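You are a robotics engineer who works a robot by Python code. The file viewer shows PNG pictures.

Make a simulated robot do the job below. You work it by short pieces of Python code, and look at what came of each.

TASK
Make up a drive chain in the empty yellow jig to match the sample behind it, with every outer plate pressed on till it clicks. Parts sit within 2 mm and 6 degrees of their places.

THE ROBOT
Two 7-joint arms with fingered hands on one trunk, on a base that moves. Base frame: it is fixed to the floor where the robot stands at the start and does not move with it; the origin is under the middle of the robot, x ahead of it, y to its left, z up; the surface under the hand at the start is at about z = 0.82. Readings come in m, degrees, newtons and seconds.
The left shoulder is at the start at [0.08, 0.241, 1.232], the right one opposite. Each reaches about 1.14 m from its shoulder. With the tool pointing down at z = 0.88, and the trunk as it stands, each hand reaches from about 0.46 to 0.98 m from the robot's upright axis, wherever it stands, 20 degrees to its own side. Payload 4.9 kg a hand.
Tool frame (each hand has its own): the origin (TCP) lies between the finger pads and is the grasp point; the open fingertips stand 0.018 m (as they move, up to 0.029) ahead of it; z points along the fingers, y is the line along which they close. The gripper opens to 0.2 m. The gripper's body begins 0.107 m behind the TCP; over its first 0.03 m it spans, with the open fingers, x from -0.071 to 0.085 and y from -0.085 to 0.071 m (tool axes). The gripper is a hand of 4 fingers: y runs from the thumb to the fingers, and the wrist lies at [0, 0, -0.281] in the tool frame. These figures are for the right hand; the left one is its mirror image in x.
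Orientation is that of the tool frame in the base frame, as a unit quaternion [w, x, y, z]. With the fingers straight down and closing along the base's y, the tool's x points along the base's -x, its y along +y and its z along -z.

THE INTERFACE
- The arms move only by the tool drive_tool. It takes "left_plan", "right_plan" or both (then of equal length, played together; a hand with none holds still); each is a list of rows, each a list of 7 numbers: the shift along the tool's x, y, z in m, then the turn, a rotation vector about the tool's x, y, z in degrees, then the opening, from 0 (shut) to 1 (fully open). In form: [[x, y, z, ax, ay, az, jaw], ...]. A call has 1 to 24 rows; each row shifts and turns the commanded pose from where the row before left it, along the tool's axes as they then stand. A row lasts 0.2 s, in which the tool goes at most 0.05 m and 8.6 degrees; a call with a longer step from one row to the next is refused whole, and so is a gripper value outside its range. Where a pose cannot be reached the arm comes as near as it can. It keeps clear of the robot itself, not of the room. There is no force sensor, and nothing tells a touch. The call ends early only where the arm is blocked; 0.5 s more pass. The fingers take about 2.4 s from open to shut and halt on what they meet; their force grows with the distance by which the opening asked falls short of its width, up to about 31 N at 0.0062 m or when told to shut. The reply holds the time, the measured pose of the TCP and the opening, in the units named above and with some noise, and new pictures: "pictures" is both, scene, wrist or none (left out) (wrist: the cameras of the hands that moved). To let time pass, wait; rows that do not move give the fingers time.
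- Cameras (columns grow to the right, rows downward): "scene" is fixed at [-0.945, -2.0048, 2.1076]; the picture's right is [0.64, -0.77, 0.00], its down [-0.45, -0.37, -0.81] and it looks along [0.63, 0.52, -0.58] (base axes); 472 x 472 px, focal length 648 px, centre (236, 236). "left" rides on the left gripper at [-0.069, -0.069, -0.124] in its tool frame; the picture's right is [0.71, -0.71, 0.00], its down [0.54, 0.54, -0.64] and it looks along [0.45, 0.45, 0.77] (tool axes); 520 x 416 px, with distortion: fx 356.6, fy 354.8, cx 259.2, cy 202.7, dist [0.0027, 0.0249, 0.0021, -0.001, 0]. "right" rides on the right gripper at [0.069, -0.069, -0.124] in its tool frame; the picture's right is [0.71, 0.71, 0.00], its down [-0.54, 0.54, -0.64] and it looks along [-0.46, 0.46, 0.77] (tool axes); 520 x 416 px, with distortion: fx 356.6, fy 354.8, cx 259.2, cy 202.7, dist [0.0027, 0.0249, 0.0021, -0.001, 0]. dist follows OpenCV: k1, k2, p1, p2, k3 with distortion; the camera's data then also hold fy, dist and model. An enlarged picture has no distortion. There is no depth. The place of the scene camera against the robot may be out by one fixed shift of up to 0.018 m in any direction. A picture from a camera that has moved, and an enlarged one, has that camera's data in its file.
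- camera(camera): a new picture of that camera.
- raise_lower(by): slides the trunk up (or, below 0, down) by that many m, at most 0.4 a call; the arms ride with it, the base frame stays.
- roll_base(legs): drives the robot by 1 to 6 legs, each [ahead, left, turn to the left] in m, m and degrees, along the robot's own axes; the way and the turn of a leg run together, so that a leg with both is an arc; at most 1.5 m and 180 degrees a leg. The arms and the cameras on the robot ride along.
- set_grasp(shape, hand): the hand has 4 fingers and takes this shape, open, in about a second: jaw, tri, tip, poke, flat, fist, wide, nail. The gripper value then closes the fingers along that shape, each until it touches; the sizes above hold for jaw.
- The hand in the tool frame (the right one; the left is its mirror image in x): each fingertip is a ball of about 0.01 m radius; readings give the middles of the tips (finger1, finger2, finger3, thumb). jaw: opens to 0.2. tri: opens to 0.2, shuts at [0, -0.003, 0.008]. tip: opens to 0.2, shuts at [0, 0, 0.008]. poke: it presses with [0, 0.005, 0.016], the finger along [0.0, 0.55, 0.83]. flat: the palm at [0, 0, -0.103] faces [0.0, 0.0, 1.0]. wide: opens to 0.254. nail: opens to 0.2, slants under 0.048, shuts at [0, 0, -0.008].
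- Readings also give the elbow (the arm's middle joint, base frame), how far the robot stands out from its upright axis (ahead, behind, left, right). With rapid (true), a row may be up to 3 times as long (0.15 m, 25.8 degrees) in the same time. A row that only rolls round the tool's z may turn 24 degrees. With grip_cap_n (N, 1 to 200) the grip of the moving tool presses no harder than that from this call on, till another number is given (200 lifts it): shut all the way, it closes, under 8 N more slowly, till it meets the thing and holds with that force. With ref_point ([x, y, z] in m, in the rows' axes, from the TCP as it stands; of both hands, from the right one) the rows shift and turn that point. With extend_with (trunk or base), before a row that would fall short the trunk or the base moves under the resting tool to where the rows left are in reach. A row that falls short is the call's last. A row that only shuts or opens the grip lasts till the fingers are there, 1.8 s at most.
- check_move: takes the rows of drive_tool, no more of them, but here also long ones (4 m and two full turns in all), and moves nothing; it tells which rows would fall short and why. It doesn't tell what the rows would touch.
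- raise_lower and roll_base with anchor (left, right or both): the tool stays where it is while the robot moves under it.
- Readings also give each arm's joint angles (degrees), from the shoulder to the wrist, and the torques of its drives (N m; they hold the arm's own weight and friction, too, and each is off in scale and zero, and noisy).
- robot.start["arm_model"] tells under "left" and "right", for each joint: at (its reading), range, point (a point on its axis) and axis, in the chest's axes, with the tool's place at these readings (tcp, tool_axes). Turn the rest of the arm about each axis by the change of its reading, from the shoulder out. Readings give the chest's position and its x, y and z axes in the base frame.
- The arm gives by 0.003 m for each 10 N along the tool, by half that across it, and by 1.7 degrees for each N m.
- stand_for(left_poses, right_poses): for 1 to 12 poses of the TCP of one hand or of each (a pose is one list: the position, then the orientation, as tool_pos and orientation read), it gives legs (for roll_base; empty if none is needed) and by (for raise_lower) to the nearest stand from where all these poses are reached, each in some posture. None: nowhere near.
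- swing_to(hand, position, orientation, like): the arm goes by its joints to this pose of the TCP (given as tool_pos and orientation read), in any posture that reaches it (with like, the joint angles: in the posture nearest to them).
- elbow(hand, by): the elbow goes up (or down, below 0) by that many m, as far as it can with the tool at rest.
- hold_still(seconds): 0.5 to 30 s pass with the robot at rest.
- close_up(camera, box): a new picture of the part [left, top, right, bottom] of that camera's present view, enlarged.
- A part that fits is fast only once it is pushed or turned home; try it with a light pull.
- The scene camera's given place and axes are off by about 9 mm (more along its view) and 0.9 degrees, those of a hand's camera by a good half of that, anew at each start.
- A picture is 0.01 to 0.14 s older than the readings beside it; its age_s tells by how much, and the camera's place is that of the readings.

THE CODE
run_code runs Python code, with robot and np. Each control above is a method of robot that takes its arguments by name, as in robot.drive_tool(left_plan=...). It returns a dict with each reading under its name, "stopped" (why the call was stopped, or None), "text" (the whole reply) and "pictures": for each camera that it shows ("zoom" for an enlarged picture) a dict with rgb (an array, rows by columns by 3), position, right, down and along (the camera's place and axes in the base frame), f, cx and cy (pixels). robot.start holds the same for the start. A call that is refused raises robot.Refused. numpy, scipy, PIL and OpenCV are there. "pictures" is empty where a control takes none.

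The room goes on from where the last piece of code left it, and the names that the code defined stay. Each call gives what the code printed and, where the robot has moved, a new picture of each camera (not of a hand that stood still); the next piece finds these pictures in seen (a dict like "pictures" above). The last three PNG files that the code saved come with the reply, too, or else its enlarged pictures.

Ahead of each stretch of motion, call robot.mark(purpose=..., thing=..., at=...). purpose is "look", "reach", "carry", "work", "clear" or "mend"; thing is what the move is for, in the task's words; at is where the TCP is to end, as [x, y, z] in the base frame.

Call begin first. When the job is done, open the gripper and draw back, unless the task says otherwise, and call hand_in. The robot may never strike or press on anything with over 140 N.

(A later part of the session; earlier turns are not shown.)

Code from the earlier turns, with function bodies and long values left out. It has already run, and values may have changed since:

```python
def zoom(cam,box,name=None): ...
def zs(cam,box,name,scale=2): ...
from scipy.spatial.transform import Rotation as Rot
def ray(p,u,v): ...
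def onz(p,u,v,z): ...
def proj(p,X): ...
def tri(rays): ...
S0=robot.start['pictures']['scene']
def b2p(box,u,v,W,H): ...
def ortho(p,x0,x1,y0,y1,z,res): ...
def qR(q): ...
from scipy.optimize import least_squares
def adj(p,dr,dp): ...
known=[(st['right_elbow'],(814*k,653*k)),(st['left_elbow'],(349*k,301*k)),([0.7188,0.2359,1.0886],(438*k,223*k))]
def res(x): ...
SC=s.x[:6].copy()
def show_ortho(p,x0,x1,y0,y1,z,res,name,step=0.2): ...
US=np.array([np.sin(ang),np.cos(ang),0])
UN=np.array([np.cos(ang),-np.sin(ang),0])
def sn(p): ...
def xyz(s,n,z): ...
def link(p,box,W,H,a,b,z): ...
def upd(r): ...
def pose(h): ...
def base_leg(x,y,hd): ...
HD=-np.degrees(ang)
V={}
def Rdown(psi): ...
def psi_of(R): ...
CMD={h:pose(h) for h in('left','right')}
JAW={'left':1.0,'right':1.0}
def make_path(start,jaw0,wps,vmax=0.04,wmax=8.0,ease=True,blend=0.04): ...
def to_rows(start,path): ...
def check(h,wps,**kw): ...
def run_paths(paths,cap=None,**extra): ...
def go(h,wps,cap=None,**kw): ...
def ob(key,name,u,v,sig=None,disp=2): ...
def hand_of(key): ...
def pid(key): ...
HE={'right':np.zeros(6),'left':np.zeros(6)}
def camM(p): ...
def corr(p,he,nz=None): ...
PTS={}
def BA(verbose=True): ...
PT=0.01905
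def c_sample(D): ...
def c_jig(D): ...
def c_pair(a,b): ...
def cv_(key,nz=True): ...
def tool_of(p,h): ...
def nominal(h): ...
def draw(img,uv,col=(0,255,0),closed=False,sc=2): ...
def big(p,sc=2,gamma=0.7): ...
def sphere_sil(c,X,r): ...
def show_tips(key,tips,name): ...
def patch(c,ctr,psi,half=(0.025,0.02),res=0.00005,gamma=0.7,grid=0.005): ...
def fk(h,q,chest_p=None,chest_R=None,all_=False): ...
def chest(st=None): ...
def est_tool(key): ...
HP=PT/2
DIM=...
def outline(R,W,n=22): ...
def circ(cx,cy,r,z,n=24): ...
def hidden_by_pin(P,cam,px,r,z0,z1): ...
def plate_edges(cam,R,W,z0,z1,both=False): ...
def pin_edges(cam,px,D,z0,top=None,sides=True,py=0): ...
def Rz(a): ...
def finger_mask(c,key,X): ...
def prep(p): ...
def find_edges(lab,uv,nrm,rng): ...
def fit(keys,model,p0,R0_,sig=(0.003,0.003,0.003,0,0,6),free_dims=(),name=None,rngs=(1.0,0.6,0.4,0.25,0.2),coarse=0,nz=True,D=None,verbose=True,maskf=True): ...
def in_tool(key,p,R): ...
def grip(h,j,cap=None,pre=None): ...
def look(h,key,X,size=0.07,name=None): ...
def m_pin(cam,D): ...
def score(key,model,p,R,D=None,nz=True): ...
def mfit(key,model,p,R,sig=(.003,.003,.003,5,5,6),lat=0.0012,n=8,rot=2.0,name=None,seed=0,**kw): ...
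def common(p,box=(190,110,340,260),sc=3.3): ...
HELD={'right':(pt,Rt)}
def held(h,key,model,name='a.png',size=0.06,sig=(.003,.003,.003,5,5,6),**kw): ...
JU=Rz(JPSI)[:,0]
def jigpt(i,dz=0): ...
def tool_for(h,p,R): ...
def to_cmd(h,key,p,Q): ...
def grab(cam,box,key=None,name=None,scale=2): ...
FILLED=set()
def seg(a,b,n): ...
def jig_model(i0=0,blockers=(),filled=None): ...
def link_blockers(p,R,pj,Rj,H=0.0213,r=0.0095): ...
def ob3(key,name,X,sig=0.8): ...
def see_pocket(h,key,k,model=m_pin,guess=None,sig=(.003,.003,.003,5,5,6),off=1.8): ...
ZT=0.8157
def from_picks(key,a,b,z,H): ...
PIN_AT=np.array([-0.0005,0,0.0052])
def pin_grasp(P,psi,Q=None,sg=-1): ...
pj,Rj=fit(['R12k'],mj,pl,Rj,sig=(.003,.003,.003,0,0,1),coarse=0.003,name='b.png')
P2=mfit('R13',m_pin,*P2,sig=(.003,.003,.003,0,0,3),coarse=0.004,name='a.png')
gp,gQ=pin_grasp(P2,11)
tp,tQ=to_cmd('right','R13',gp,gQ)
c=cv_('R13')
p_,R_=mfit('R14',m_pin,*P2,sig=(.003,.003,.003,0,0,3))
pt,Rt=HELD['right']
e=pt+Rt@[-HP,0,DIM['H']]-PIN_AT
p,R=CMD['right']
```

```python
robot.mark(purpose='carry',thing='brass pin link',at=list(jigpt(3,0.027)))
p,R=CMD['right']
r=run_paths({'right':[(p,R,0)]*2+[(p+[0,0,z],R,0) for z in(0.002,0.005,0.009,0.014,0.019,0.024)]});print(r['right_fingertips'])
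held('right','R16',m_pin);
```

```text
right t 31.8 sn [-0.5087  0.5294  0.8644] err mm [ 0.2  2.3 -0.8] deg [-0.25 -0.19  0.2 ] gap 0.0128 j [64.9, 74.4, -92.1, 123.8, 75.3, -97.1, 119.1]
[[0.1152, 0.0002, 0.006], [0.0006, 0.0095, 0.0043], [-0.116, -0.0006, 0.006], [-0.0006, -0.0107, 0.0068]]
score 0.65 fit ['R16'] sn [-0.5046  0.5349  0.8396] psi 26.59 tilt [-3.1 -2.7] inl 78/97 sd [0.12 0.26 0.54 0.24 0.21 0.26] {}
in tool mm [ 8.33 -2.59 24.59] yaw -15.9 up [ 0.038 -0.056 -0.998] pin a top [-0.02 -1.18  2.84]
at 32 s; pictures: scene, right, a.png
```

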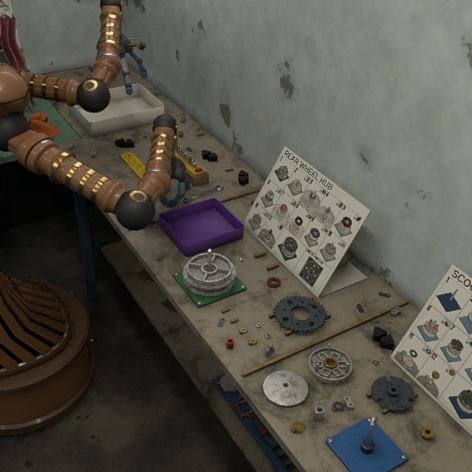

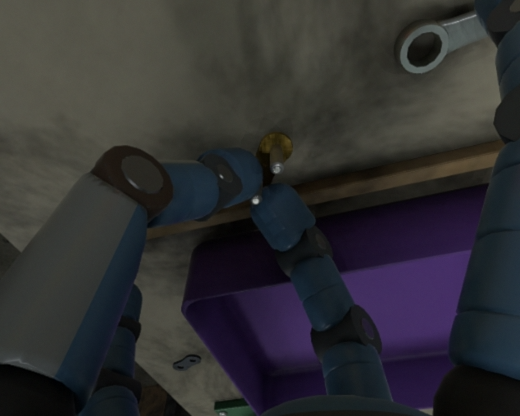

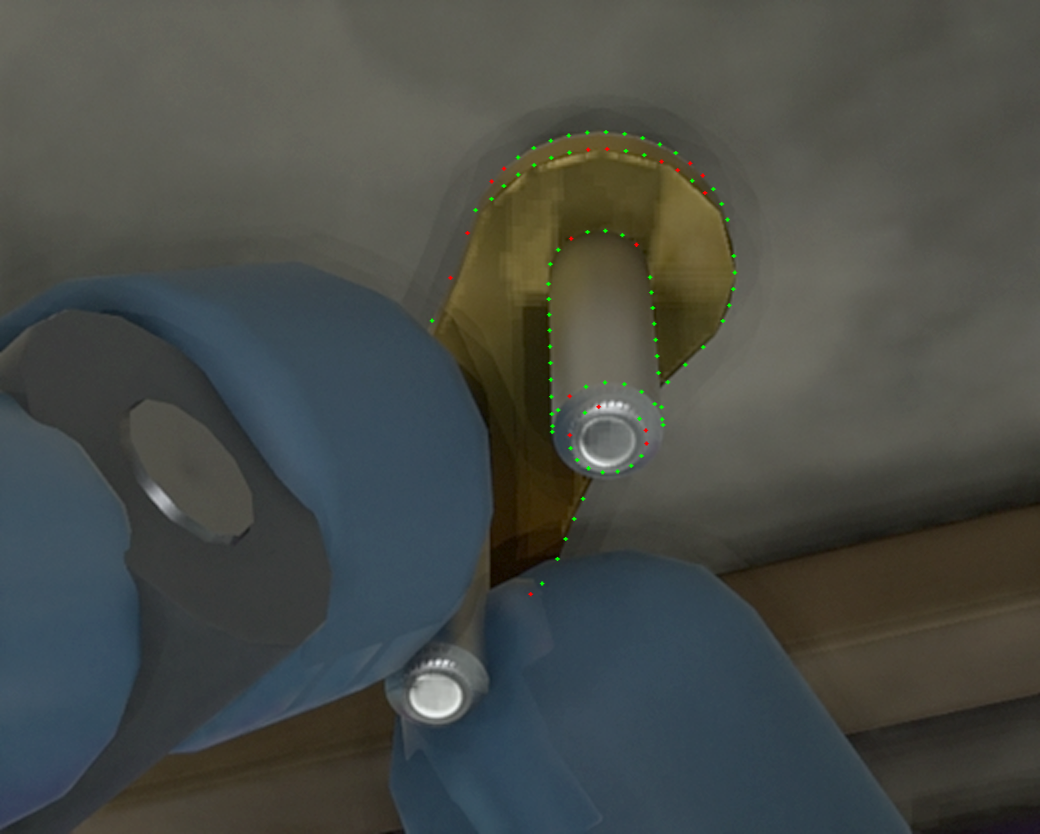

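```python
def finger_mask(c,key,X):
    p=V[key];h=hand_of(key)
    if 'state' not in p: return np.zeros(len(X),bool)
    t,R=tool_of(p,h);t=t+(c['position']-corr(p,HE[h])['position']);m=np.zeros(len(X),bool)
    Xt=(X-t)@R
    for tip in np.array(p['state'][h+'_fingertips']):
        out=np.r_[tip[:2]/max(np.linalg.norm(tip[:2]),1e-6),0];tip=tip+out*0.003
        for off,r in((np.zeros(3),0.0098),(out*0.002+[0,0,-0.002],0.0115),(out*0.004+[0,0,-0.012],0.012),(out*0.008+[0,0,-0.025],0.013)):
            C=t+R@(tip+off);d=X-c['position'];L=np.linalg.norm(d,axis=1);d=d/L[:,None];s=(C-c['position'])@d.T
            dd=np.linalg.norm(c['position']+s[:,None]*d-C,axis=1)
            m|=(dd<r)&(s-np.sqrt(np.maximum(r*r-dd*dd,0))<L-0.003)
    return m
held('right','R16',m_pin,name='c.png')
J0=pj-1.5*PT*JU;J0[2]=0.8247;JPSI=71.68;JU=Rz(JPSI)[:,0]
tp,tQ=to_cmd('right','R16',*tool_for('right',jigpt(3.5,0.012),Rz(JPSI)))
print(sn(tp),psi_of(tQ))
p,R=CMD['right'];top=tp[2]+0.024
wps=[(np.r_[p[:2]+0.1*(tp-p)[:2],top],R,0,0.03),(np.r_[tp[:2],top],tQ,0),(tp,tQ,0,0.012)]
r=go('right',wps)
pl,Rl,pj,Rj=see_pocket('right','R17',2)
```

```text
score 0.58 fit ['R16'] sn [-0.5051  0.5348  0.8391] psi 26.60 tilt [-3.5 -3. ] inl 100/124 sd [0.09 0.15 0.33 0.21 0.17 0.15] {}
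in tool mm [ 7.95 -2.14 25.11] yaw -15.9 up [ 0.043 -0.062 -0.997] pin a top [-0.27 -0.86  3.3 ]
[-0.30200216  0.56162088  0.86220959] 55.620519177596755
right t 34.4 sn [-0.2986  0.5608  0.8632] err mm [0.2 3.5 1. ] deg [ 0.2   0.13 -0.11] gap 0.0123 j [38.7, 74.9, -90.2, 113.2, 79.7, -93.2, 90.0]
score 0.69 fit ['R17'] sn [-0.2912  0.5586  0.8399] psi 71.71 tilt [0.9 2.3] inl 108/122 sd [0.05 0.13 0.27 0.19 0.14 0.16] {}
in tool mm [ 8.36 -2.64 24.47] yaw -16.0 up [ 0.04  -0.026 -0.999] pin a top [ 0.06 -0.57  2.75]
fit ['R17', 'R17k'] sn [-0.2922  0.5587  0.8255] psi 71.63 tilt [0. 0.] inl 181/204 sd [0.05 0.1  0.26 0.05] {}
link in pocket axes mm [ 1.02  0.06 14.3 ] yaw 0.08 score 0.19
at 34 s; pictures: scene, right, c.png, a.png, b.png
```

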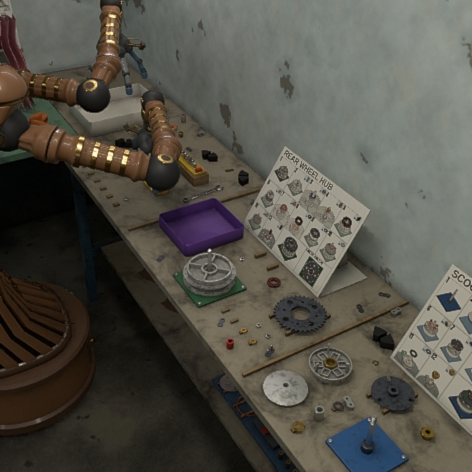

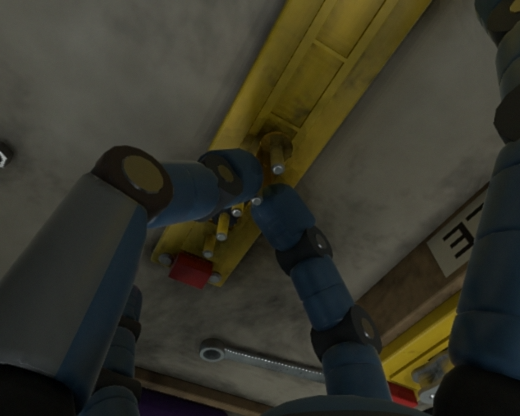

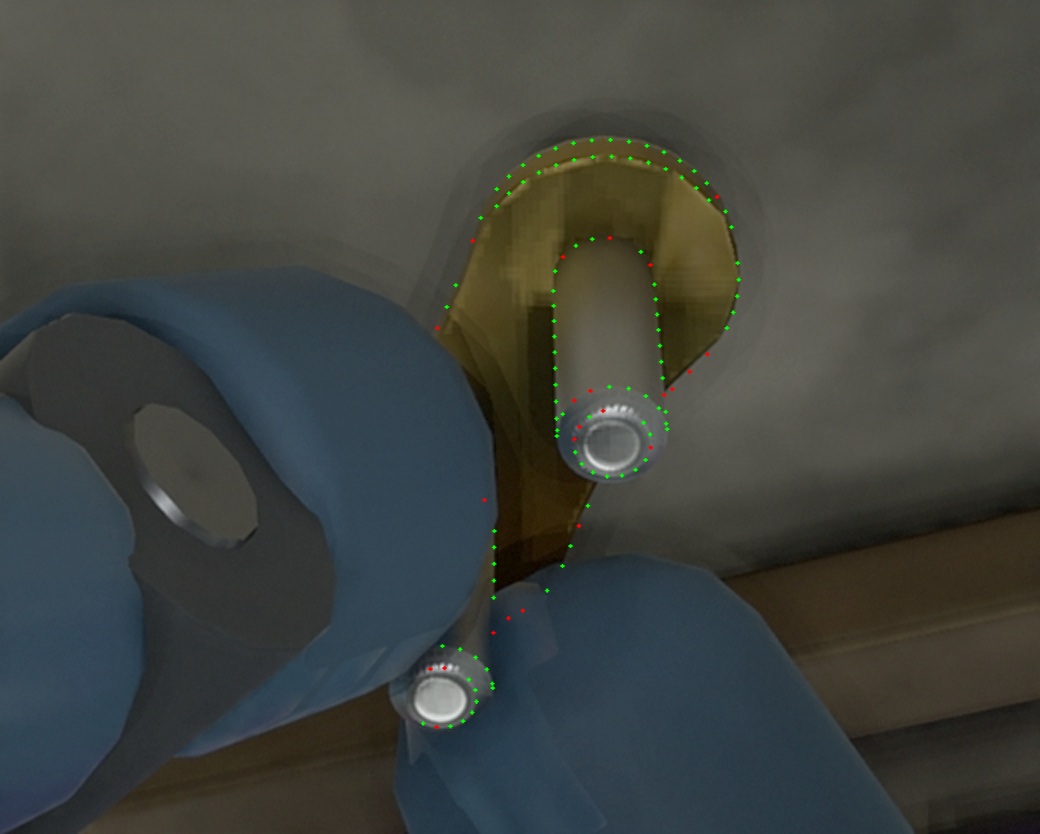

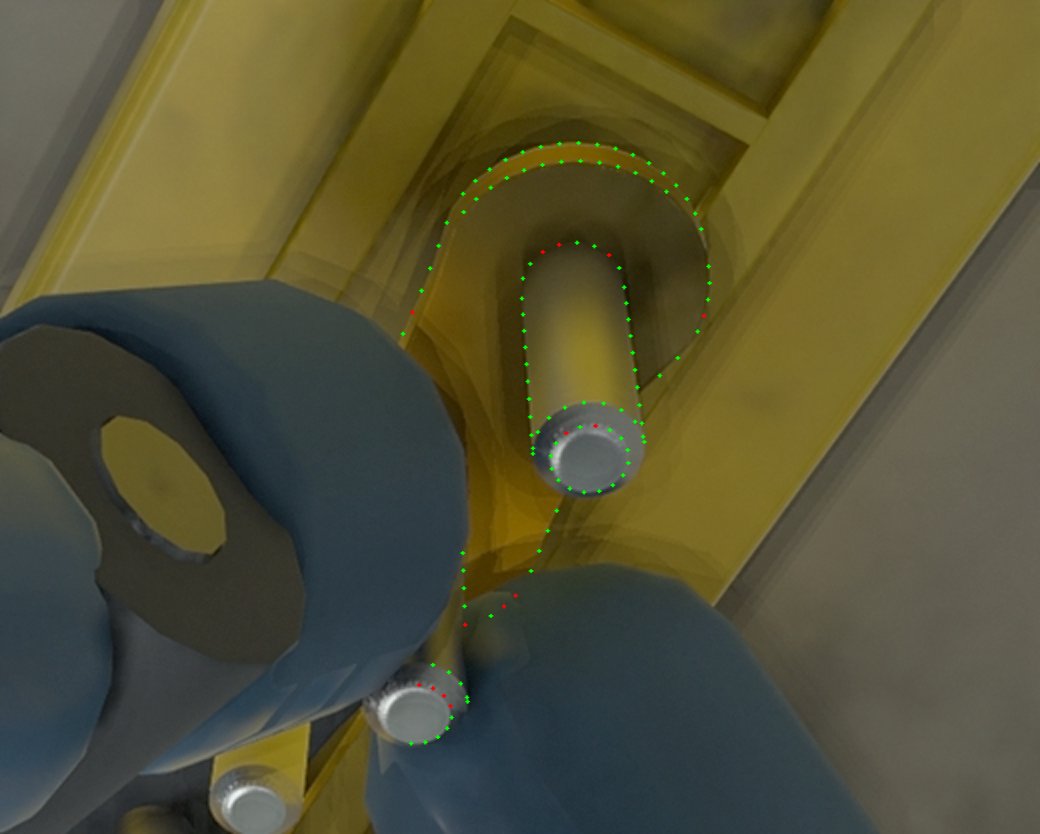

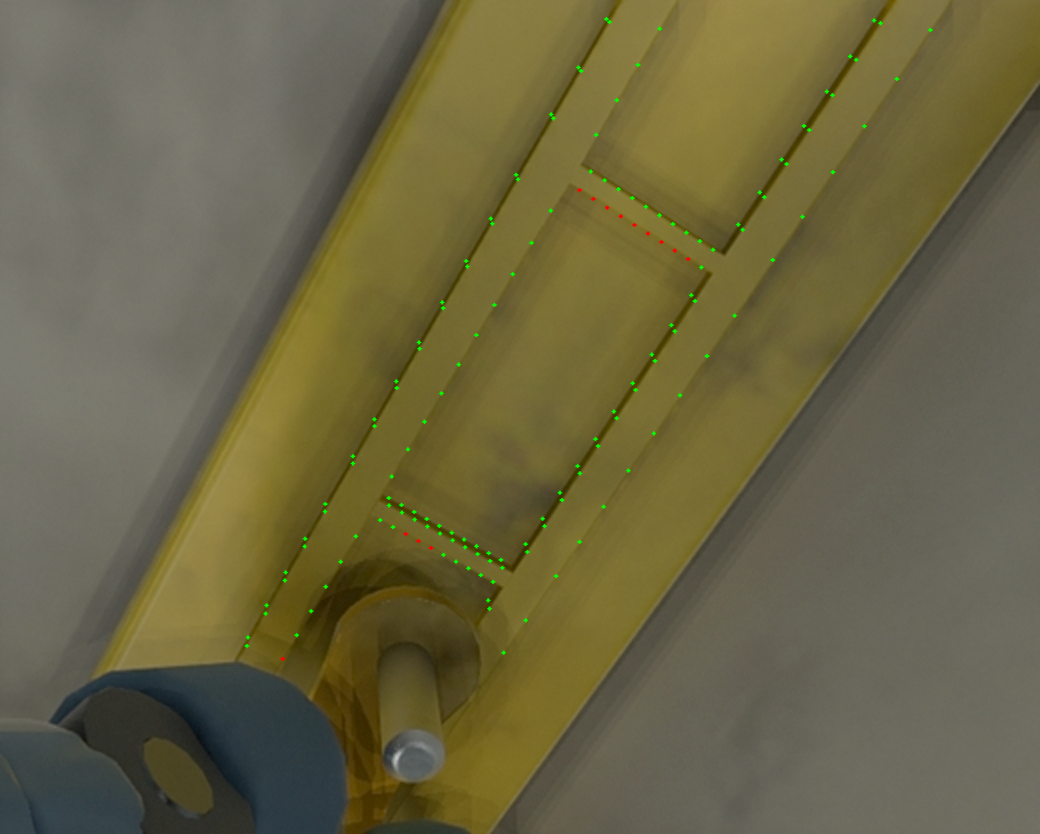

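```python
def lower_to(h,key,p,R,dz,jaw=0,lead=0.004):
    tp,tQ=to_cmd(h,key,*tool_for(h,p+[0,0,dz],R));z0=CMD[h][0][2]
    wps=[(np.r_[tp[:2],min(z0,tp[2]+lead)],tQ,jaw,0.006),(tp,tQ,jaw,0.003)]
    return go(h,wps,ease=False)
r=lower_to('right','R17',pj,Rj,0.0038)
pl,Rl,pj,Rj=see_pocket('right','R18',2,guess=(pj,Rj))
```

```text
right t 35.3 sn [-0.3017  0.5594  0.8538] err mm [-1.   1.3  1.9] deg [-0.07  0.05  0.15] gap 0.0123 j [39.0, 74.6, -91.7, 114.8, 76.4, -92.7, 91.2]
score 0.67 fit ['R18'] sn [-0.2924  0.559   0.8282] psi 71.80 tilt [-0.3 -0. ] inl 103/120 sd [0.06 0.13 0.25 0.17 0.15 0.19] {}
in tool mm [ 8.32 -2.62 24.51] yaw -16.0 up [ 0.042 -0.025 -0.999] pin a top [ 0.06 -0.55  2.77]
fit ['R18', 'R18k'] sn [-0.2908  0.5591  0.8256] psi 71.63 tilt [0. 0.] inl 180/190 sd [0.05 0.09 0.2  0.04] {}
link in pocket axes mm [-1.55  0.15  2.6 ] yaw 0.17 score 0.18
at 35 s; pictures: scene, right, a.png, b.png
```

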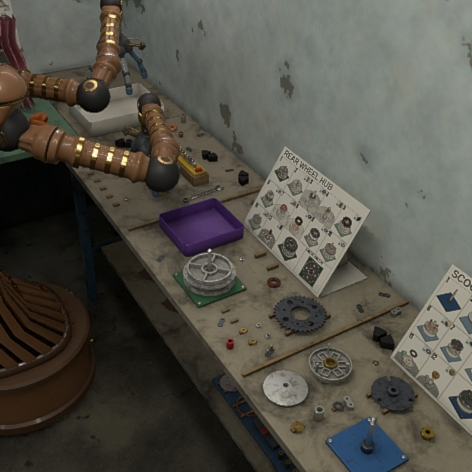

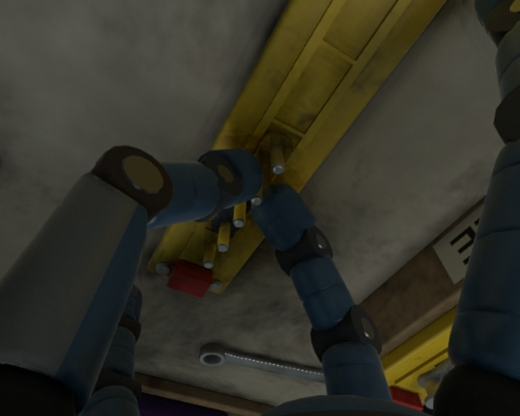

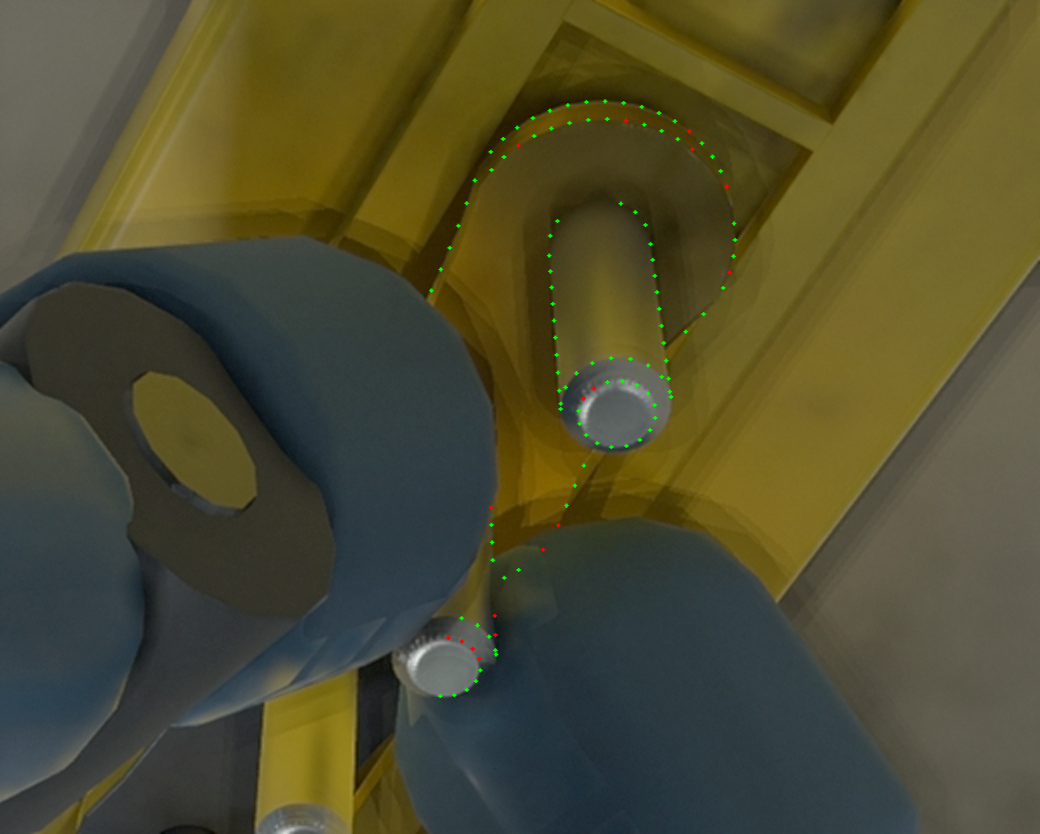

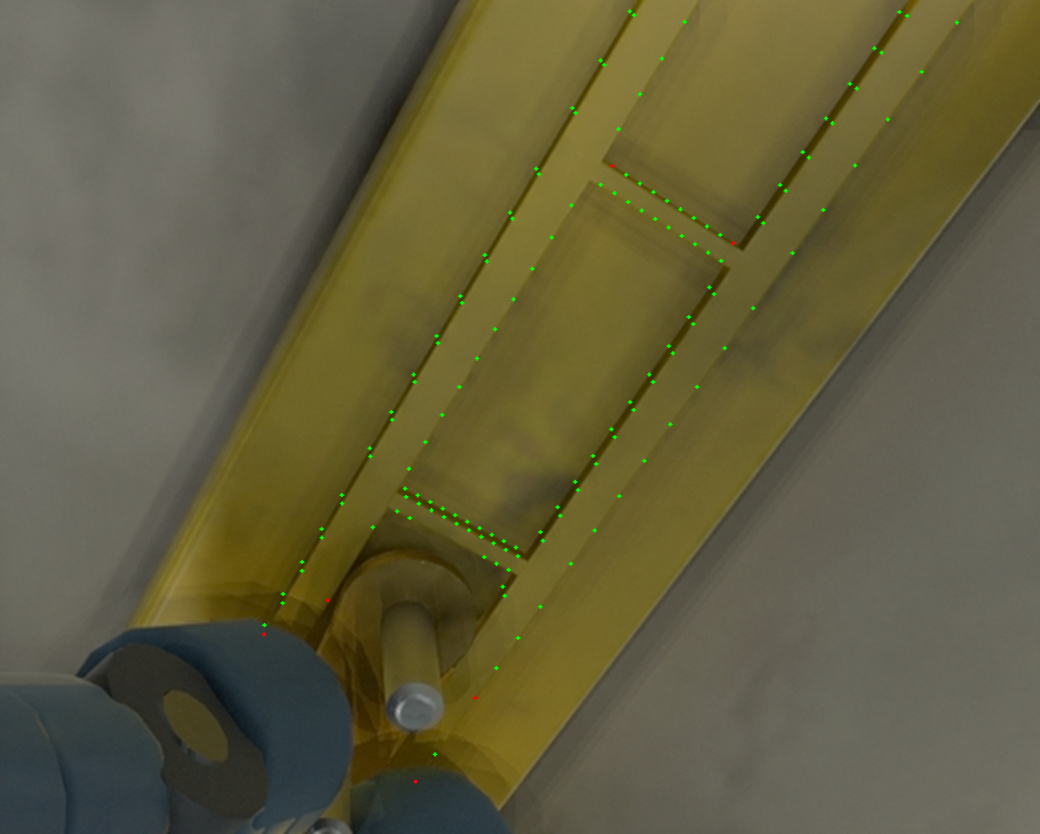

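```python
def tool_vis(key,pj,i0):
    t,Q=est_tool(key);return jigpt(i0)+(t-pj)
for key,i0,g in[('R9',1.5,None),('R10',1.5,None),('R11',1.5,None),('R12k',1.5,None),('R17',3.5,None),('R18',3.5,None)]:
    kk=key if key.endswith('k') else key+'k'
    m=jig_model(i0,link_blockers(jigpt(i0,0.005),Rz(JPSI),jigpt(i0),Rz(JPSI),r=0.013),filled={1})
    best=max([fit(kk,m,jigpt(i0,dz),Rz(JPSI),sig=(.003,.003,.003,0,0,1),coarse=0.003,verbose=False) for dz in(-.001,0,.001,.002)],key=lambda q:score(kk,m,*q))
    tv=tool_vis(kk,best[0],i0);st_=V[kk]['state']
    print(key,'vis-cmd',np.round(sn(tv-V[kk]['cmd'][0])*1e3,2),'read-cmd',np.round(sn(st_['right_tool_pos']-V[kk]['cmd'][0])*1e3,2),'cam-cmd',np.round(sn(tool_of(V[kk],'right')[0]-V[kk]['cmd'][0])*1e3,2),st_['chest position'])
```

```text
R9 vis-cmd [ 0.04 -1.18  0.11] read-cmd [ 1.93 -1.79  1.42] cam-cmd [ 0.2  -1.1   1.64] [-0.0896, -0.2044, 1.2294]
R10 vis-cmd [-0.17 -0.72  0.17] read-cmd [ 1.83 -1.27  1.16] cam-cmd [ 0.5  -0.67  0.45] [-0.0894, -0.2044, 1.2294]
R11 vis-cmd [-0.75 -0.42  0.28] read-cmd [ 0.81 -1.21  1.76] cam-cmd [-0.05  0.23 -0.08] [-0.0894, -0.2043, 1.2294]
R12k vis-cmd [-0.66 -0.53 -0.41] read-cmd [1.5  0.25 0.66] cam-cmd [-0.63 -0.6  -0.73] [-0.0895, -0.2044, 1.2299]
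R17 vis-cmd [ 0.35 -0.5   0.27] read-cmd [ 3.4  -0.87  0.99] cam-cmd [ 0.58 -1.45  1.49] [-0.0894, -0.204, 1.2317]
R18 vis-cmd [-0.85 -0.84 -0.23] read-cmd [ 0.97 -1.34  1.9 ] cam-cmd [ 0.53 -1.19  0.41] [-0.0894, -0.2041, 1.2316]
at 35 s; pictures: none, as the robot has not moved
```

```python
OFF={'right':xyz(-0.00035,-0.0007,0.0),'left':np.zeros(3)}
def lower_to(h,key,p,R,dz,jaw=0,lead=0.004,i0=None,bias=None,gain=0.8):
    tp,tQ=to_cmd(h,key,*tool_for(h,p+[0,0,dz],R));z0=CMD[h][0][2]
    if i0 is not None:   # expect the tracking offset to fall back to its mean
        o=tool_vis(key,p,i0)-V[key]['cmd'][0];print('offset',np.round(sn(o)*1e3,2));tp=tp+(o-OFF[h])*gain
    z1=min(z0,tp[2]+lead)
    path=[(np.r_[tp[:2],max(z1,z0-0.006)],tQ,jaw)]
    if z0-0.006>z1: path.append((np.r_[tp[:2],z1],tQ,jaw))
    n=max(1,int(np.ceil((z1-tp[2])/0.002)))
    path+=[(np.r_[tp[:2],z1+(tp[2]-z1)*k/n],tQ,jaw) for k in range(1,n+1)]
    return run_paths({h:path})
r=lower_to('right','R18',pj,Rj,0.0001,i0=3.5)
pl,Rl,pj,Rj=see_pocket('right','R19',2,guess=(pj,Rj))
```

```text
offset [-0.8  -0.79 -0.49]
right t 36.2 sn [-0.3008  0.5582  0.8491] err mm [-2.2  1.5  0.1] deg [-0.32  0.09  0.32] gap 0.0122 j [39.0, 74.4, -91.9, 114.6, 76.1, -92.5, 91.2]
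score 0.68 fit ['R19'] sn [-0.2915  0.5596  0.8258] psi 71.84 tilt [ 0.4 -0.2] inl 102/124 sd [0.06 0.13 0.28 0.18 0.14 0.16] {}
in tool mm [ 8.59 -2.71 24.3 ] yaw -16.0 up [ 0.031 -0.026 -0.999] pin a top [ 0.11 -0.64  2.65]
fit ['R19', 'R19k'] sn [-0.2909  0.5598  0.8256] psi 71.62 tilt [0. 0.] inl 175/190 sd [0.05 0.11 0.23 0.05] {}
link in pocket axes mm [-0.57  0.2   0.29] yaw 0.22 score 0.18
at 36 s; pictures: scene, right, a.png, b.png
```

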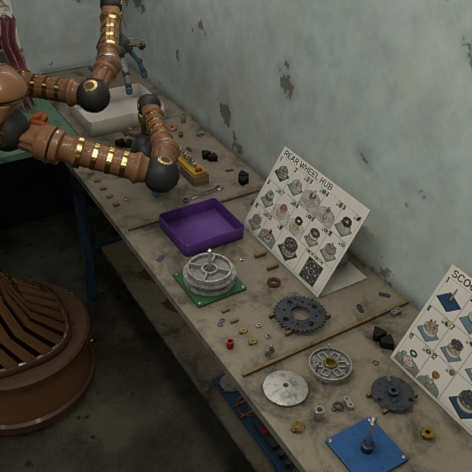

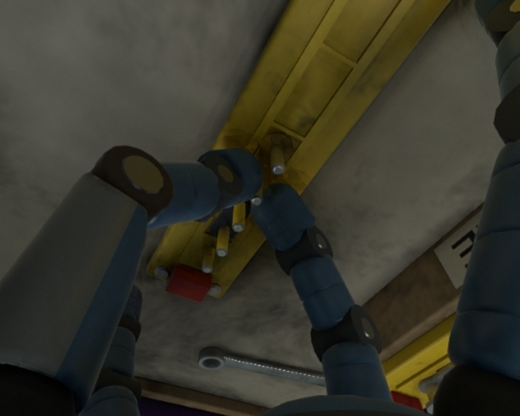

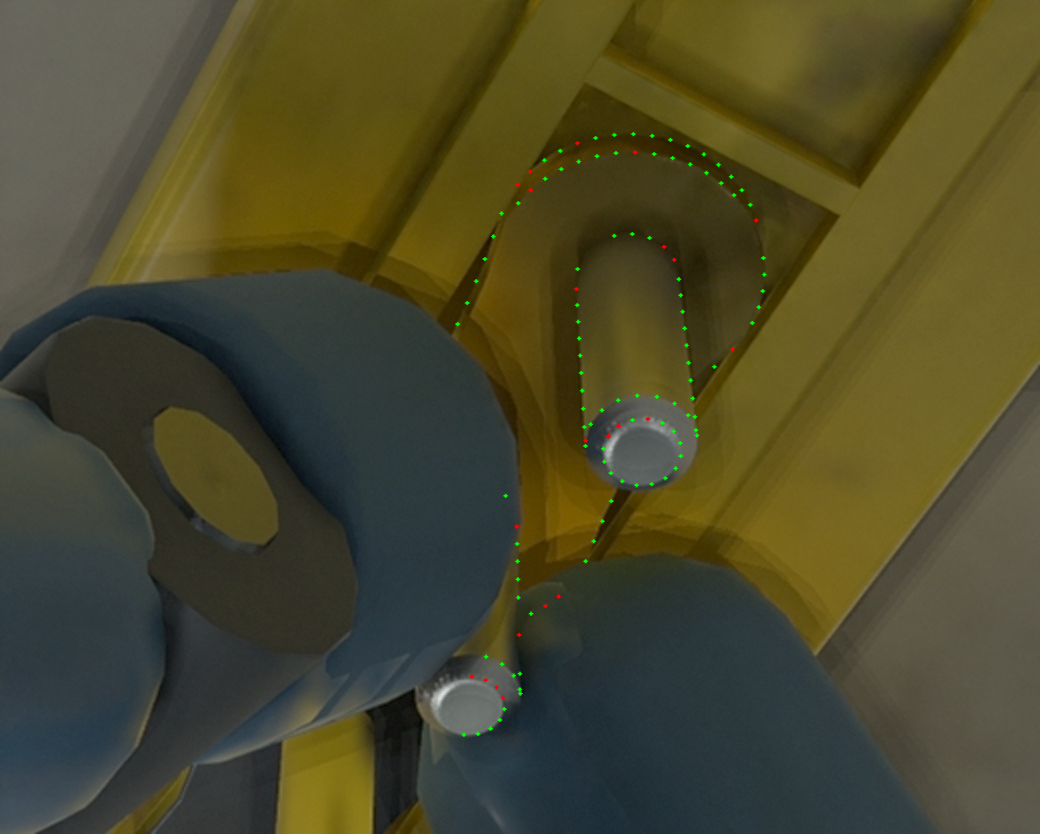

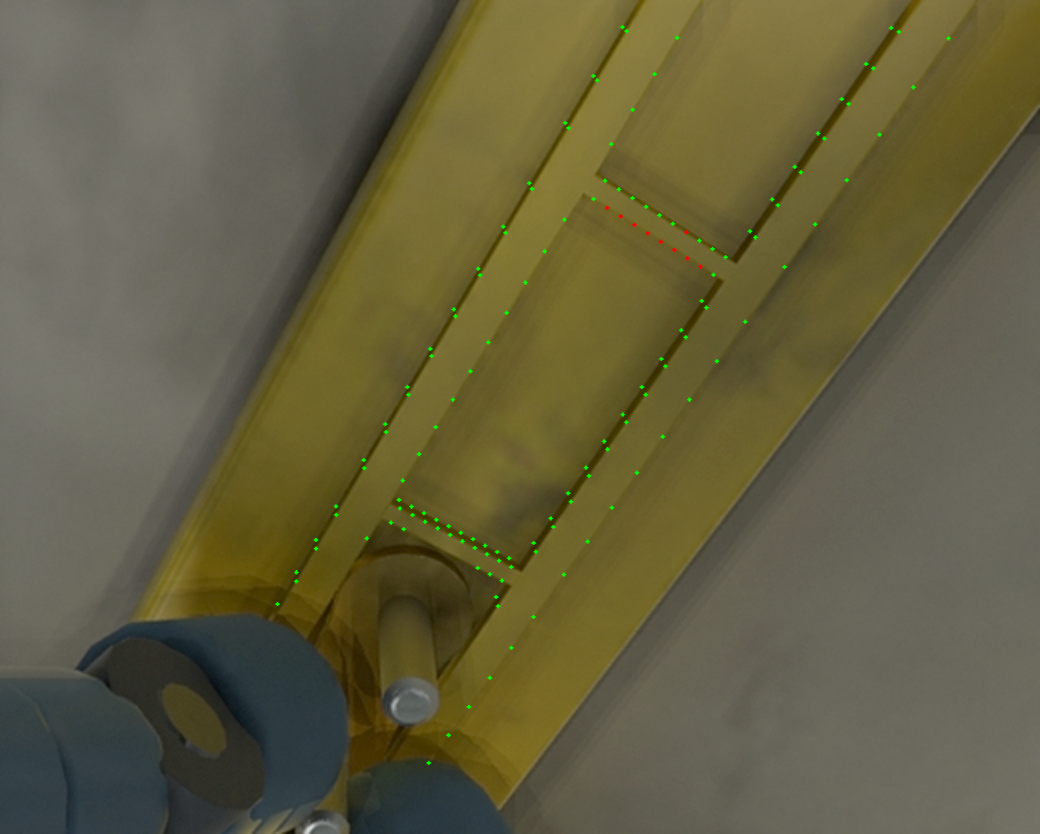

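```python
def release(h,k,key,thing,up=0.028,jaw=0.085,model=m_pin):
    robot.mark(purpose='clear',thing=thing,at=list(CMD[h][0]+[0,0,up]))
    p,R=CMD[h]
    r=run_paths({h:[(p,R,jaw)]+make_path((p,R),jaw,[(p+[0,0,up],R,0.10,0.014)])})
    return r
def check_pocket(h,k,key):
    FILLED.add(k);i0=2*k-0.5
    look(h,key,jigpt(i0,0.01),0.07)
    pl,Rl=mfit(key,m_pin,jigpt(i0),Rz(JPSI),name='a.png',coarse=0.004)
    sg=np.sign((V[key]['position']-pl)@JU);look(h,key+'k',jigpt(i0+1.8*sg),0.12)
    mj=jig_model(i0,link_blockers(pl,Rl,pl,Rz(JPSI)))
    pj,Rj=fit([key+'k'],mj,pl,Rz(JPSI),sig=(.003,.003,.003,0,0,1),coarse=0.002,name='b.png');print('seated',np.round(Rj.T@(pl-pj)*1e3,2))
    return pj,Rj
release('right',2,'R20','brass pin link');pj,Rj=check_pocket('right',2,'R20')
# refit the scene camera on points now known
S=V['S1']
sp=[(PTS['pinL'],b2p([70,130,150,210],697,274,944,944)),(PTS['pinR'],b2p([105,160,185,240],614,275,944,944)),(PTS['scrRF'],b2p([105,160,185,240],610,380,944,944)),(PTS['scrLF'],b2p([70,130,150,210],612,286,944,944)),
(PTS['P1a'],b2p([105,160,185,240],305,584,944,944)),(PTS['s0'],b2p([150,125,220,195],603,517,944,944)),(PTS['I3a'],b2p([150,125,220,195],710,93,944,944)),(PTS['bush'],b2p([150,125,220,195],418,99,944,944)),(PTS['nut'],b2p([105,160,185,240],253,457,944,944))]
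def res(x):
    S=adj(S0,x[:3],x[3:6]);r=[]
    for X,uv in sp: r+=list((proj(S,X)[0]-uv)/0.25)
    for X,uv in known: r+=list((proj(S,X)[0]-uv)/1.0)
    return r+list(x[3:6]/0.015)+list(x[:3]/0.03)
s_=least_squares(res,SC);SC=s_.x;S1=adj(S0,SC[:3],SC[3:6]);print(SC,np.round(s_.fun,1))
def on_plane(c,u,v,nrm,d):
    o,e=ray(c,u,v);return o+e*(d-o@nrm)/(e@nrm)
z=zs('scene',[235,135,335,235],'c.png')
bl=onz(S1,*b2p([225,180,285,240],275,705,944,944),ZT);print('poster BL',sn(bl),'TL',sn(on_plane(S1,282.3,146.5,US,bl@US)))
print('P3',sn(onz(S1,*b2p([225,180,285,240],441,299,944,944),ZT+DIM['H'])),sn(onz(cv_('R1P3'),189/2,208/2,ZT+DIM['H'])))
```

```text
right t 38.0 sn [-0.2993  0.5571  0.8776] err mm [-2.8  3.3  0.6] deg [-0.32  0.09  0.32] gap 0.0199 j [38.5, 76.1, -89.6, 115.3, 78.6, -94.0, 92.0]
score 0.71 fit ['R20'] sn [-0.2915  0.5589  0.8257] psi 72.08 tilt [ 0. -0.] inl 138/161 sd [0.05 0.14 0.35 0.18 0.13 0.13] {}
fit ['R20k'] sn [-0.2907  0.5588  0.8262] psi 71.61 tilt [0. 0.] inl 137/140 sd [0.07 0.1  0.31 0.06] {}
seated [-0.79 -0.07 -0.5 ]
[-0.0440749  -0.00460475  0.01155677  0.00137296  0.0100861   0.00136491] [ 0.5 -0.3 -0.1  0.   0.1 -0.   0.9 -1.5  0.5 -0.7 -0.1  1.2 -0.1  0.7
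 -0.5  0.6  0.6  0.5 -4.1 -0.7 -2.3 -0.5 -1.  -0.6  0.1  0.7  0.1 -1.5
 -0.2  0.4]
poster BL [-0.69416185  0.71940201  0.8157    ] TL [-0.69416185  0.85848072  1.08259342]
P3 [-0.60354185  0.81831828  0.83701136] [-0.60440467  0.81304475  0.83701136]
at 38 s; pictures: scene, right, a.png, b.png, c.png
```

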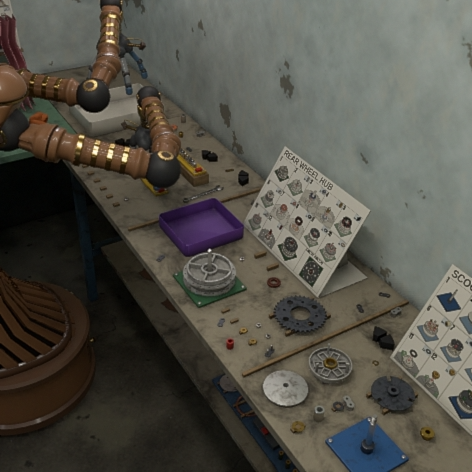

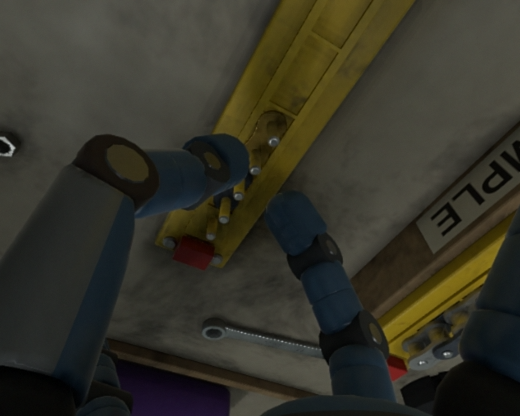

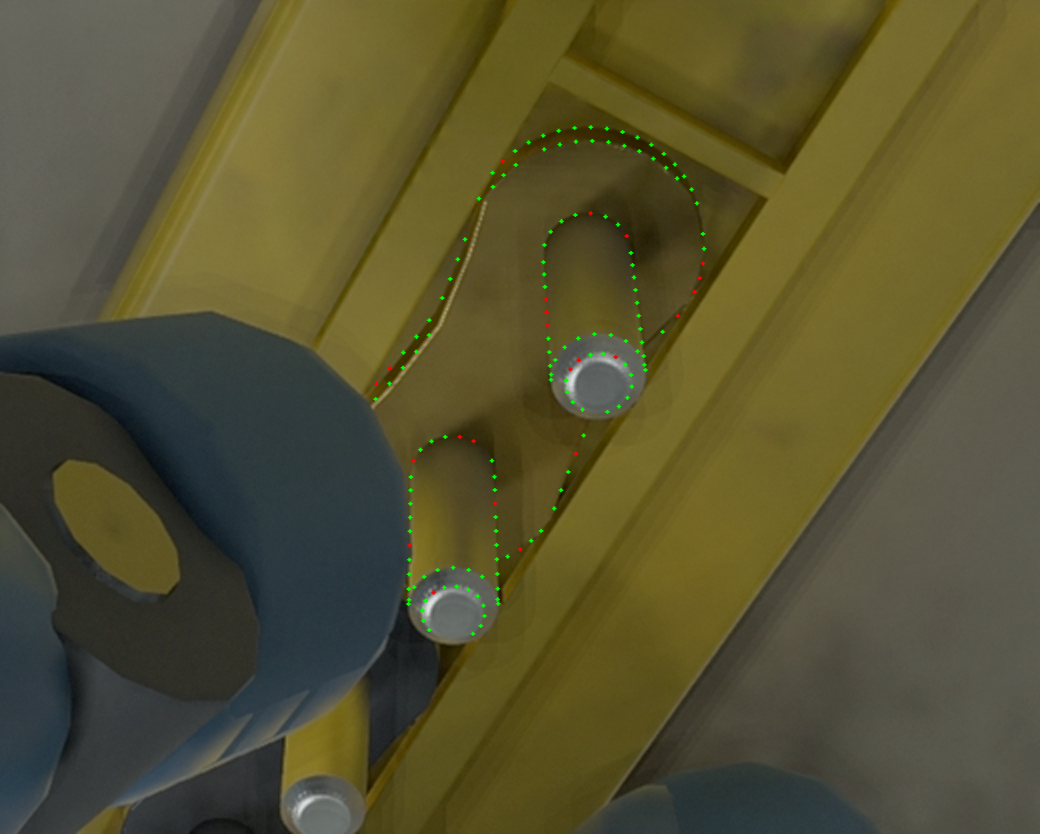

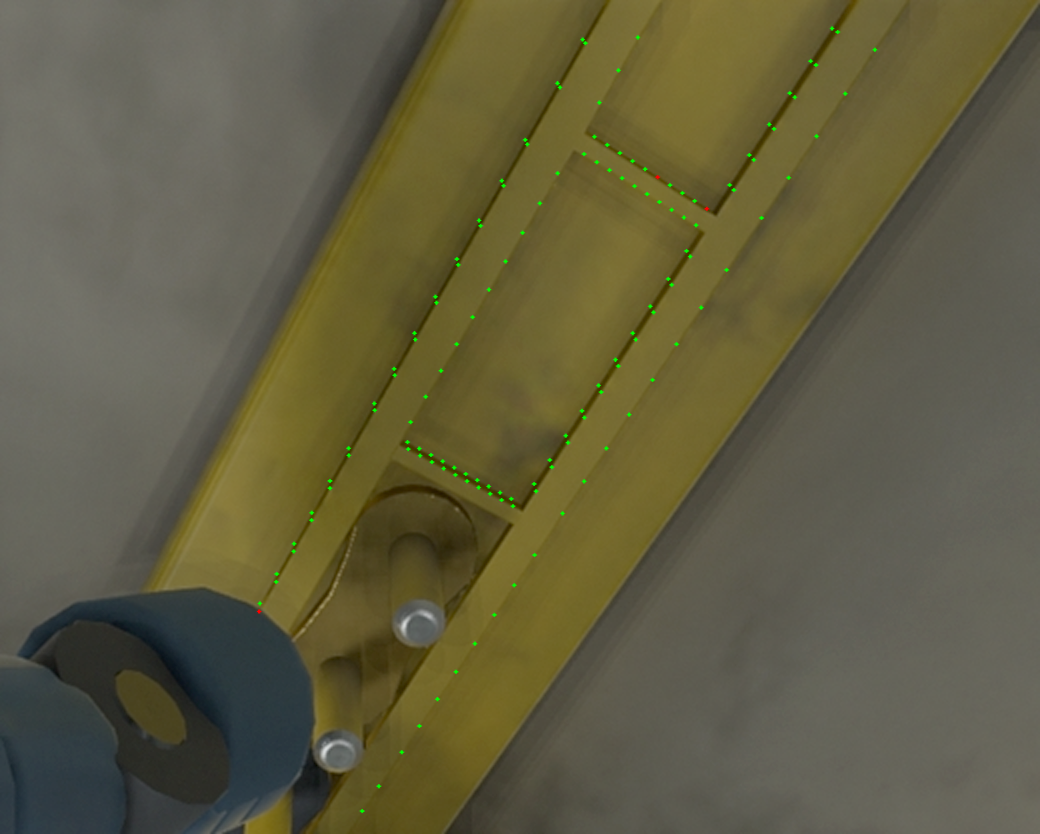

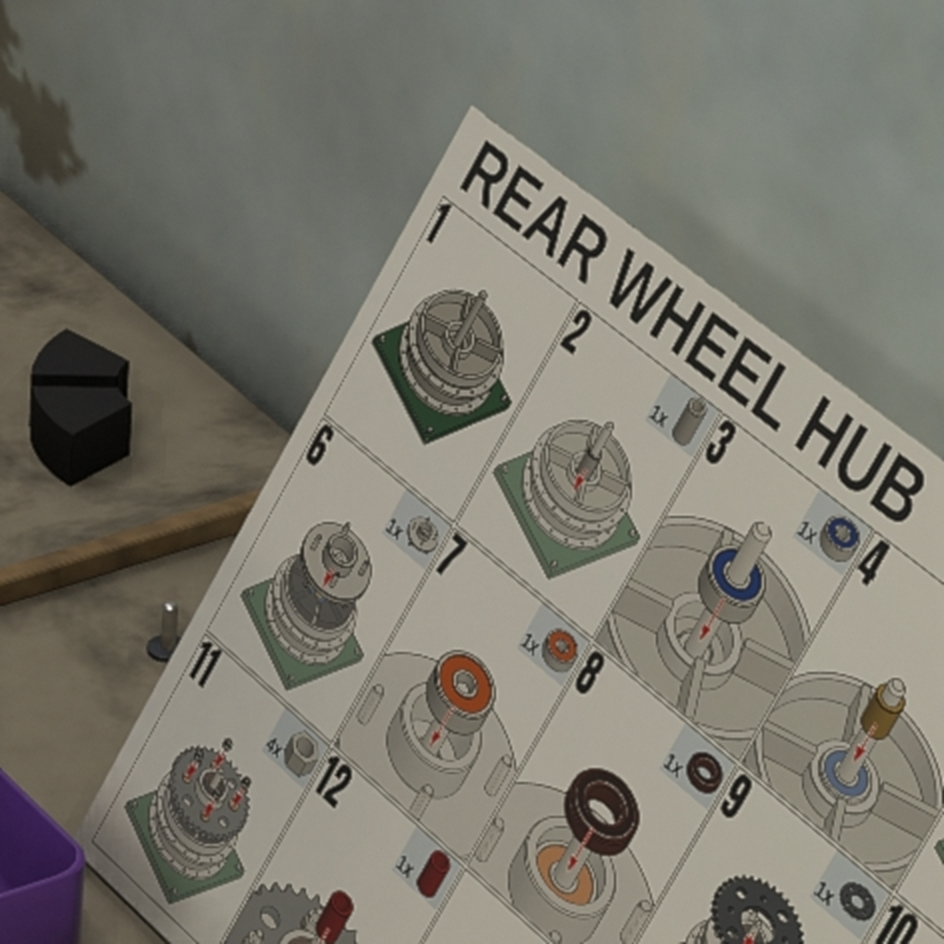

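```python
key='R14_n';c=cv_(key,False);t,Q=tool_of(V[key],'right')
for nm,uv,a in[('thumb PIP',(133,166),0.015),('f2 PIP',(370,328),0.015),('thumb DIP',(216,165),0.013),('f2 DIP',(324,247),0.013)]:
    X=on_plane(c,*uv,Q[:,0],t@Q[:,0]+a);print(nm,np.round(Q.T@(X-t),4))
def hand_spheres(h,gap=0.02,idle=(0.145,-0.012),shape='tip',tipz=0.008):
    S=[];sx=1 if h=='right' else -1
    def chain(pts,rs,ax,sg):
        for (a,b),(ra,rb) in zip(zip(pts[:-1],pts[1:]),zip(rs[:-1],rs[1:])):
            for u in np.linspace(0,1,5):
                q=np.array(a)*(1-u)+np.array(b)*u;v=np.zeros(3);v[ax]=sg*q[0];v[2]=q[1];S.append((v,ra*(1-u)+rb*u))
    g=gap/2
    act=[(g+0.0105,tipz),(g+0.0155,-0.016),(0.035+g*0.7,-0.057),(0.05,-0.118)];rs=[0.0115,0.014,0.017,0.019]
    for sg in(1,-1):
        chain(act,rs,1,sg)
        if shape=='jaw': chain(act,rs,0,sg)
        else: chain([idle,(idle[0]-0.015,idle[1]-0.022),(0.05+(idle[0]-0.05)*0.55,-0.068),(0.05,-0.118)],rs,0,sg)
    for ax in(0,1):
        for sg in(1,-1):
            v=np.zeros(3);v[ax]=sg*0.04;v[2]=-0.138;S.append((v,0.031))
    S+=[(np.array([0,0,z]),r) for z,r in[(-0.145,0.048),(-0.18,0.045),(-0.22,0.045),(-0.281,0.06)]]
    S+=[(np.array([sx*0.072,-0.072,-0.128]),0.018),(np.array([sx*0.05,-0.05,-0.135]),0.012),(np.array([sx*0.065,-0.065,-0.155]),0.008)]
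    return np.array([s[0] for s in S]),np.array([s[1] for s in S])
B2=np.stack([US,UN,[0,0,1]])
def box_d(P,lo,hi):
    q=np.maximum(np.maximum(np.array(lo)-P,P-np.array(hi)),0);ins=np.minimum(P-np.array(lo),np.array(hi)-P).min(1)
    return np.where(q.any(1),np.linalg.norm(q,axis=1),-ins)
def panel_d(P,s0,s1,a,b):
    a=np.array(a);b=np.array(b);u=np.clip((P[:,1:]-a)@(b-a)/((b-a)@(b-a)),0,1)
    return np.hypot(np.linalg.norm(P[:,1:]-a-u[:,None]*(b-a),axis=1),np.maximum(np.maximum(s0-P[:,0],P[:,0]-s1),0))
def cyl(s,n,r,top): return lambda P:box_d(np.c_[np.hypot(P[:,0]-s,P[:,1]-n),np.zeros(len(P)),P[:,2]],[-1,-1,0],[r,1,top])
def bx(s0,s1,n0,n1,top): return lambda P:box_d(P,[s0,n0,0],[s1,n1,top])
OBST={'wall':lambda P:0.945-P[:,1],
'poster':lambda P:panel_d(P,-1.115,-0.694,(0.719,0.816),(0.868,1.095)),
'poster leg':lambda P:panel_d(P,-1.06,-0.74,(0.905,0.816),(0.82,1.0)),
'poster2':lambda P:panel_d(P,-1.85,-1.40,(0.742,0.816),(0.89,1.095)),
'purple':bx(-0.76,-0.566,0.46,0.685,0.865),'white':bx(0.125,0.392,0.475,0.835,0.885),
'sample':bx(-0.405,-0.065,0.688,0.746,0.866),'sample chain':bx(-0.40,-0.10,0.705,0.729,0.886),
'jig':bx(-0.40,-0.07,0.534,0.586,0.828),'jig pins':bx(-0.397,-0.105,0.551,0.569,0.847),
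'strip':bx(-0.554,-0.541,0.36,0.945,0.827),'rubber2':cyl(-0.45,0.865,0.04,0.84),'rubber1':cyl(-0.235,0.85,0.04,0.84),'rubber0':cyl(0.015,0.585,0.04,0.84),
'bush':cyl(-0.0366,0.824,0.009,0.834),'bear':cyl(0.0375,0.822,0.021,0.826),'spacer':cyl(0.085,0.885,0.01,0.85),
'hub':cyl(-0.865,0.475,0.085,0.90),'axle':cyl(-0.865,0.475,0.008,0.97),'wrench':bx(-0.49,-0.455,0.60,0.765,0.822)}
def clearance(h,p,R,skip=(),top=4,arm=None,**kw):
    C,r=hand_spheres(h,**kw);X=C@R.T+p
    if arm is not None:
        w=p+R@[0,0,-0.281];e=np.array(arm);X=np.vstack([X,e+(w-e)*np.linspace(0,1,10)[:,None]]);r=np.r_[r,np.linspace(0.075,0.055,10)]
    P=X@B2.T;out={k:float((f(P)-r).min()) for k,f in OBST.items() if k not in skip}
    out['table']=float((P[:,2]-r-ZT).min())
    return ' '.join('%s %.0f'%(k,v*1e3) for k,v in sorted(out.items(),key=lambda kv:kv[1])[:top])
def tilt(Q,lean_dir,deg):
    """lean the hand (its wrist) toward the bench direction lean_dir (degrees from +n toward +s)"""
    d=xyz(np.sin(np.radians(lean_dir)),np.cos(np.radians(lean_dir)),0)
    return Rot.from_rotvec(np.cross([0,0,1],d)*np.radians(deg)).as_matrix()@Q
REL=-HD
for rel in(105,115,125,135):
    for nm,pp in(('near',(-0.604,0.815)),('far',(-0.617,0.829))):
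        print(rel,nm,clearance('right',xyz(*pp,0.842),Rdown(rel-REL),top=5),'|',clearance('right',xyz(*pp,0.842),Rdown(rel-REL),idle=(0.115,0.006),gap=0.006,top=3))
```

```text
thumb PIP [ 0.015  -0.0595 -0.0467]
f2 PIP [ 0.015  0.047 -0.047]
thumb DIP [ 0.013  -0.0337 -0.0165]
f2 DIP [ 0.013   0.0281 -0.0152]
105 near table 7 poster leg 14 wrench 23 poster 23 strip 34 | table 7 wrench 13 poster 23
105 far poster leg -3 table 7 poster 17 rubber2 29 wrench 30 | table 7 poster 17 strip 22
115 near poster leg -0 table 7 wrench 21 poster 27 strip 30 | wrench 6 table 7 strip 27
115 far poster leg -9 table 7 wrench 21 poster 23 wall 43 | table 7 poster leg 13 strip 17
125 near table 7 poster leg 8 wrench 21 strip 27 poster 33 | table 7 wrench 13 strip 19
125 far table 7 poster leg 11 wall 21 wrench 22 poster 24 | table 7 strip 9 poster leg 17
135 near table 7 wall 16 wrench 22 strip 25 poster leg 32 | table 7 strip 9 wrench 24
135 far wall 2 table 7 poster 18 strip 26 wrench 29 | strip -1 table 7 poster 18
at 38 s; pictures: none, as the robot has not moved
```

```python
print('rib',sn(onz(S1,*b2p([300,240,440,380],322,160,944,944),ZT)),sn(onz(S1,*b2p([300,240,440,380],250,188,944,944),ZT)),sn(onz(S1,*b2p([300,240,440,380],455,256,944,944),ZT)))
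def hand_spheres(h,gap=0.02,idle=(0.145,-0.012),shape='tip',tipz=0.008):
    S=[];sx=1 if h=='right' else -1
    def chain(pts,rs,ax,sg):
        for (a,b),(ra,rb) in zip(zip(pts[:-1],pts[1:]),zip(rs[:-1],rs[1:])):
            for u in np.linspace(0,1,5):
                q=np.array(a)*(1-u)+np.array(b)*u;v=np.zeros(3);v[ax]=sg*q[0];v[2]=q[1];S.append((v,ra*(1-u)+rb*u))
    g=gap/2
    act=[(g+0.0105,tipz),(g+0.023,-0.018),(0.048+g*0.6,-0.054),(0.05,-0.118)];rs=[0.0115,0.014,0.017,0.019]
    for sg in(1,-1):
        chain(act,rs,1,sg)
        if shape=='jaw': chain(act,rs,0,sg)
        else: chain([idle,(idle[0]-0.015,idle[1]-0.022),(0.05+(idle[0]-0.05)*0.55,-0.068),(0.05,-0.118)],rs,0,sg)
    for ax in(0,1):
        for sg in(1,-1):
            v=np.zeros(3);v[ax]=sg*0.04;v[2]=-0.138;S.append((v,0.031))
    S+=[(np.array([0,0,z]),r) for z,r in[(-0.145,0.048),(-0.18,0.045),(-0.22,0.045),(-0.281,0.06)]]
    S+=[(np.array([sx*0.072,-0.072,-0.128]),0.018),(np.array([sx*0.05,-0.05,-0.135]),0.012),(np.array([sx*0.065,-0.065,-0.155]),0.008)]
    return np.array([s[0] for s in S]),np.array([s[1] for s in S])
def path_clear(h,wps,skip=(),top=5,**kw):
    path=make_path(CMD[h],JAW[h],wps);best={}
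    for p,R,j in path:
        C,r=hand_spheres(h,gap=j*0.2,**kw);P=(C@R.T+p)@B2.T
        for k,f in OBST.items():
            if k not in skip: best[k]=min(best.get(k,9),float((f(P)-r).min()))
    return '%d rows; '%len(path)+' '.join('%s %.0f'%(k,v*1e3) for k,v in sorted(best.items(),key=lambda kv:kv[1])[:top])
Q=Rdown(125-REL);p,R=CMD['right']
wps=[(xyz(-0.36,0.60,0.915),Rdown(70),0.10),(xyz(-0.50,0.74,0.915),Rdown(100),0.10),(xyz(-0.565,0.805,0.885),Q,0.10)]
print(path_clear('right',wps));print(check('right',wps))
```

```text
rib [-1.03324799  0.90386856  0.8157    ] [-1.03319083  0.86076187  0.8157    ] [-1.11776743  0.91352885  0.8157    ]
11 rows; sample chain 17 jig pins 18 sample 32 jig 35 strip 39
every row is in reach
right fingertips at the last pose, as now bent (base frame): [[0.544, -0.648, 0.899], [0.604, -0.783, 0.878], [0.628, -0.928, 0.899], [0.568, -0.793, 0.878]]
at 38 s; pictures: scene
```

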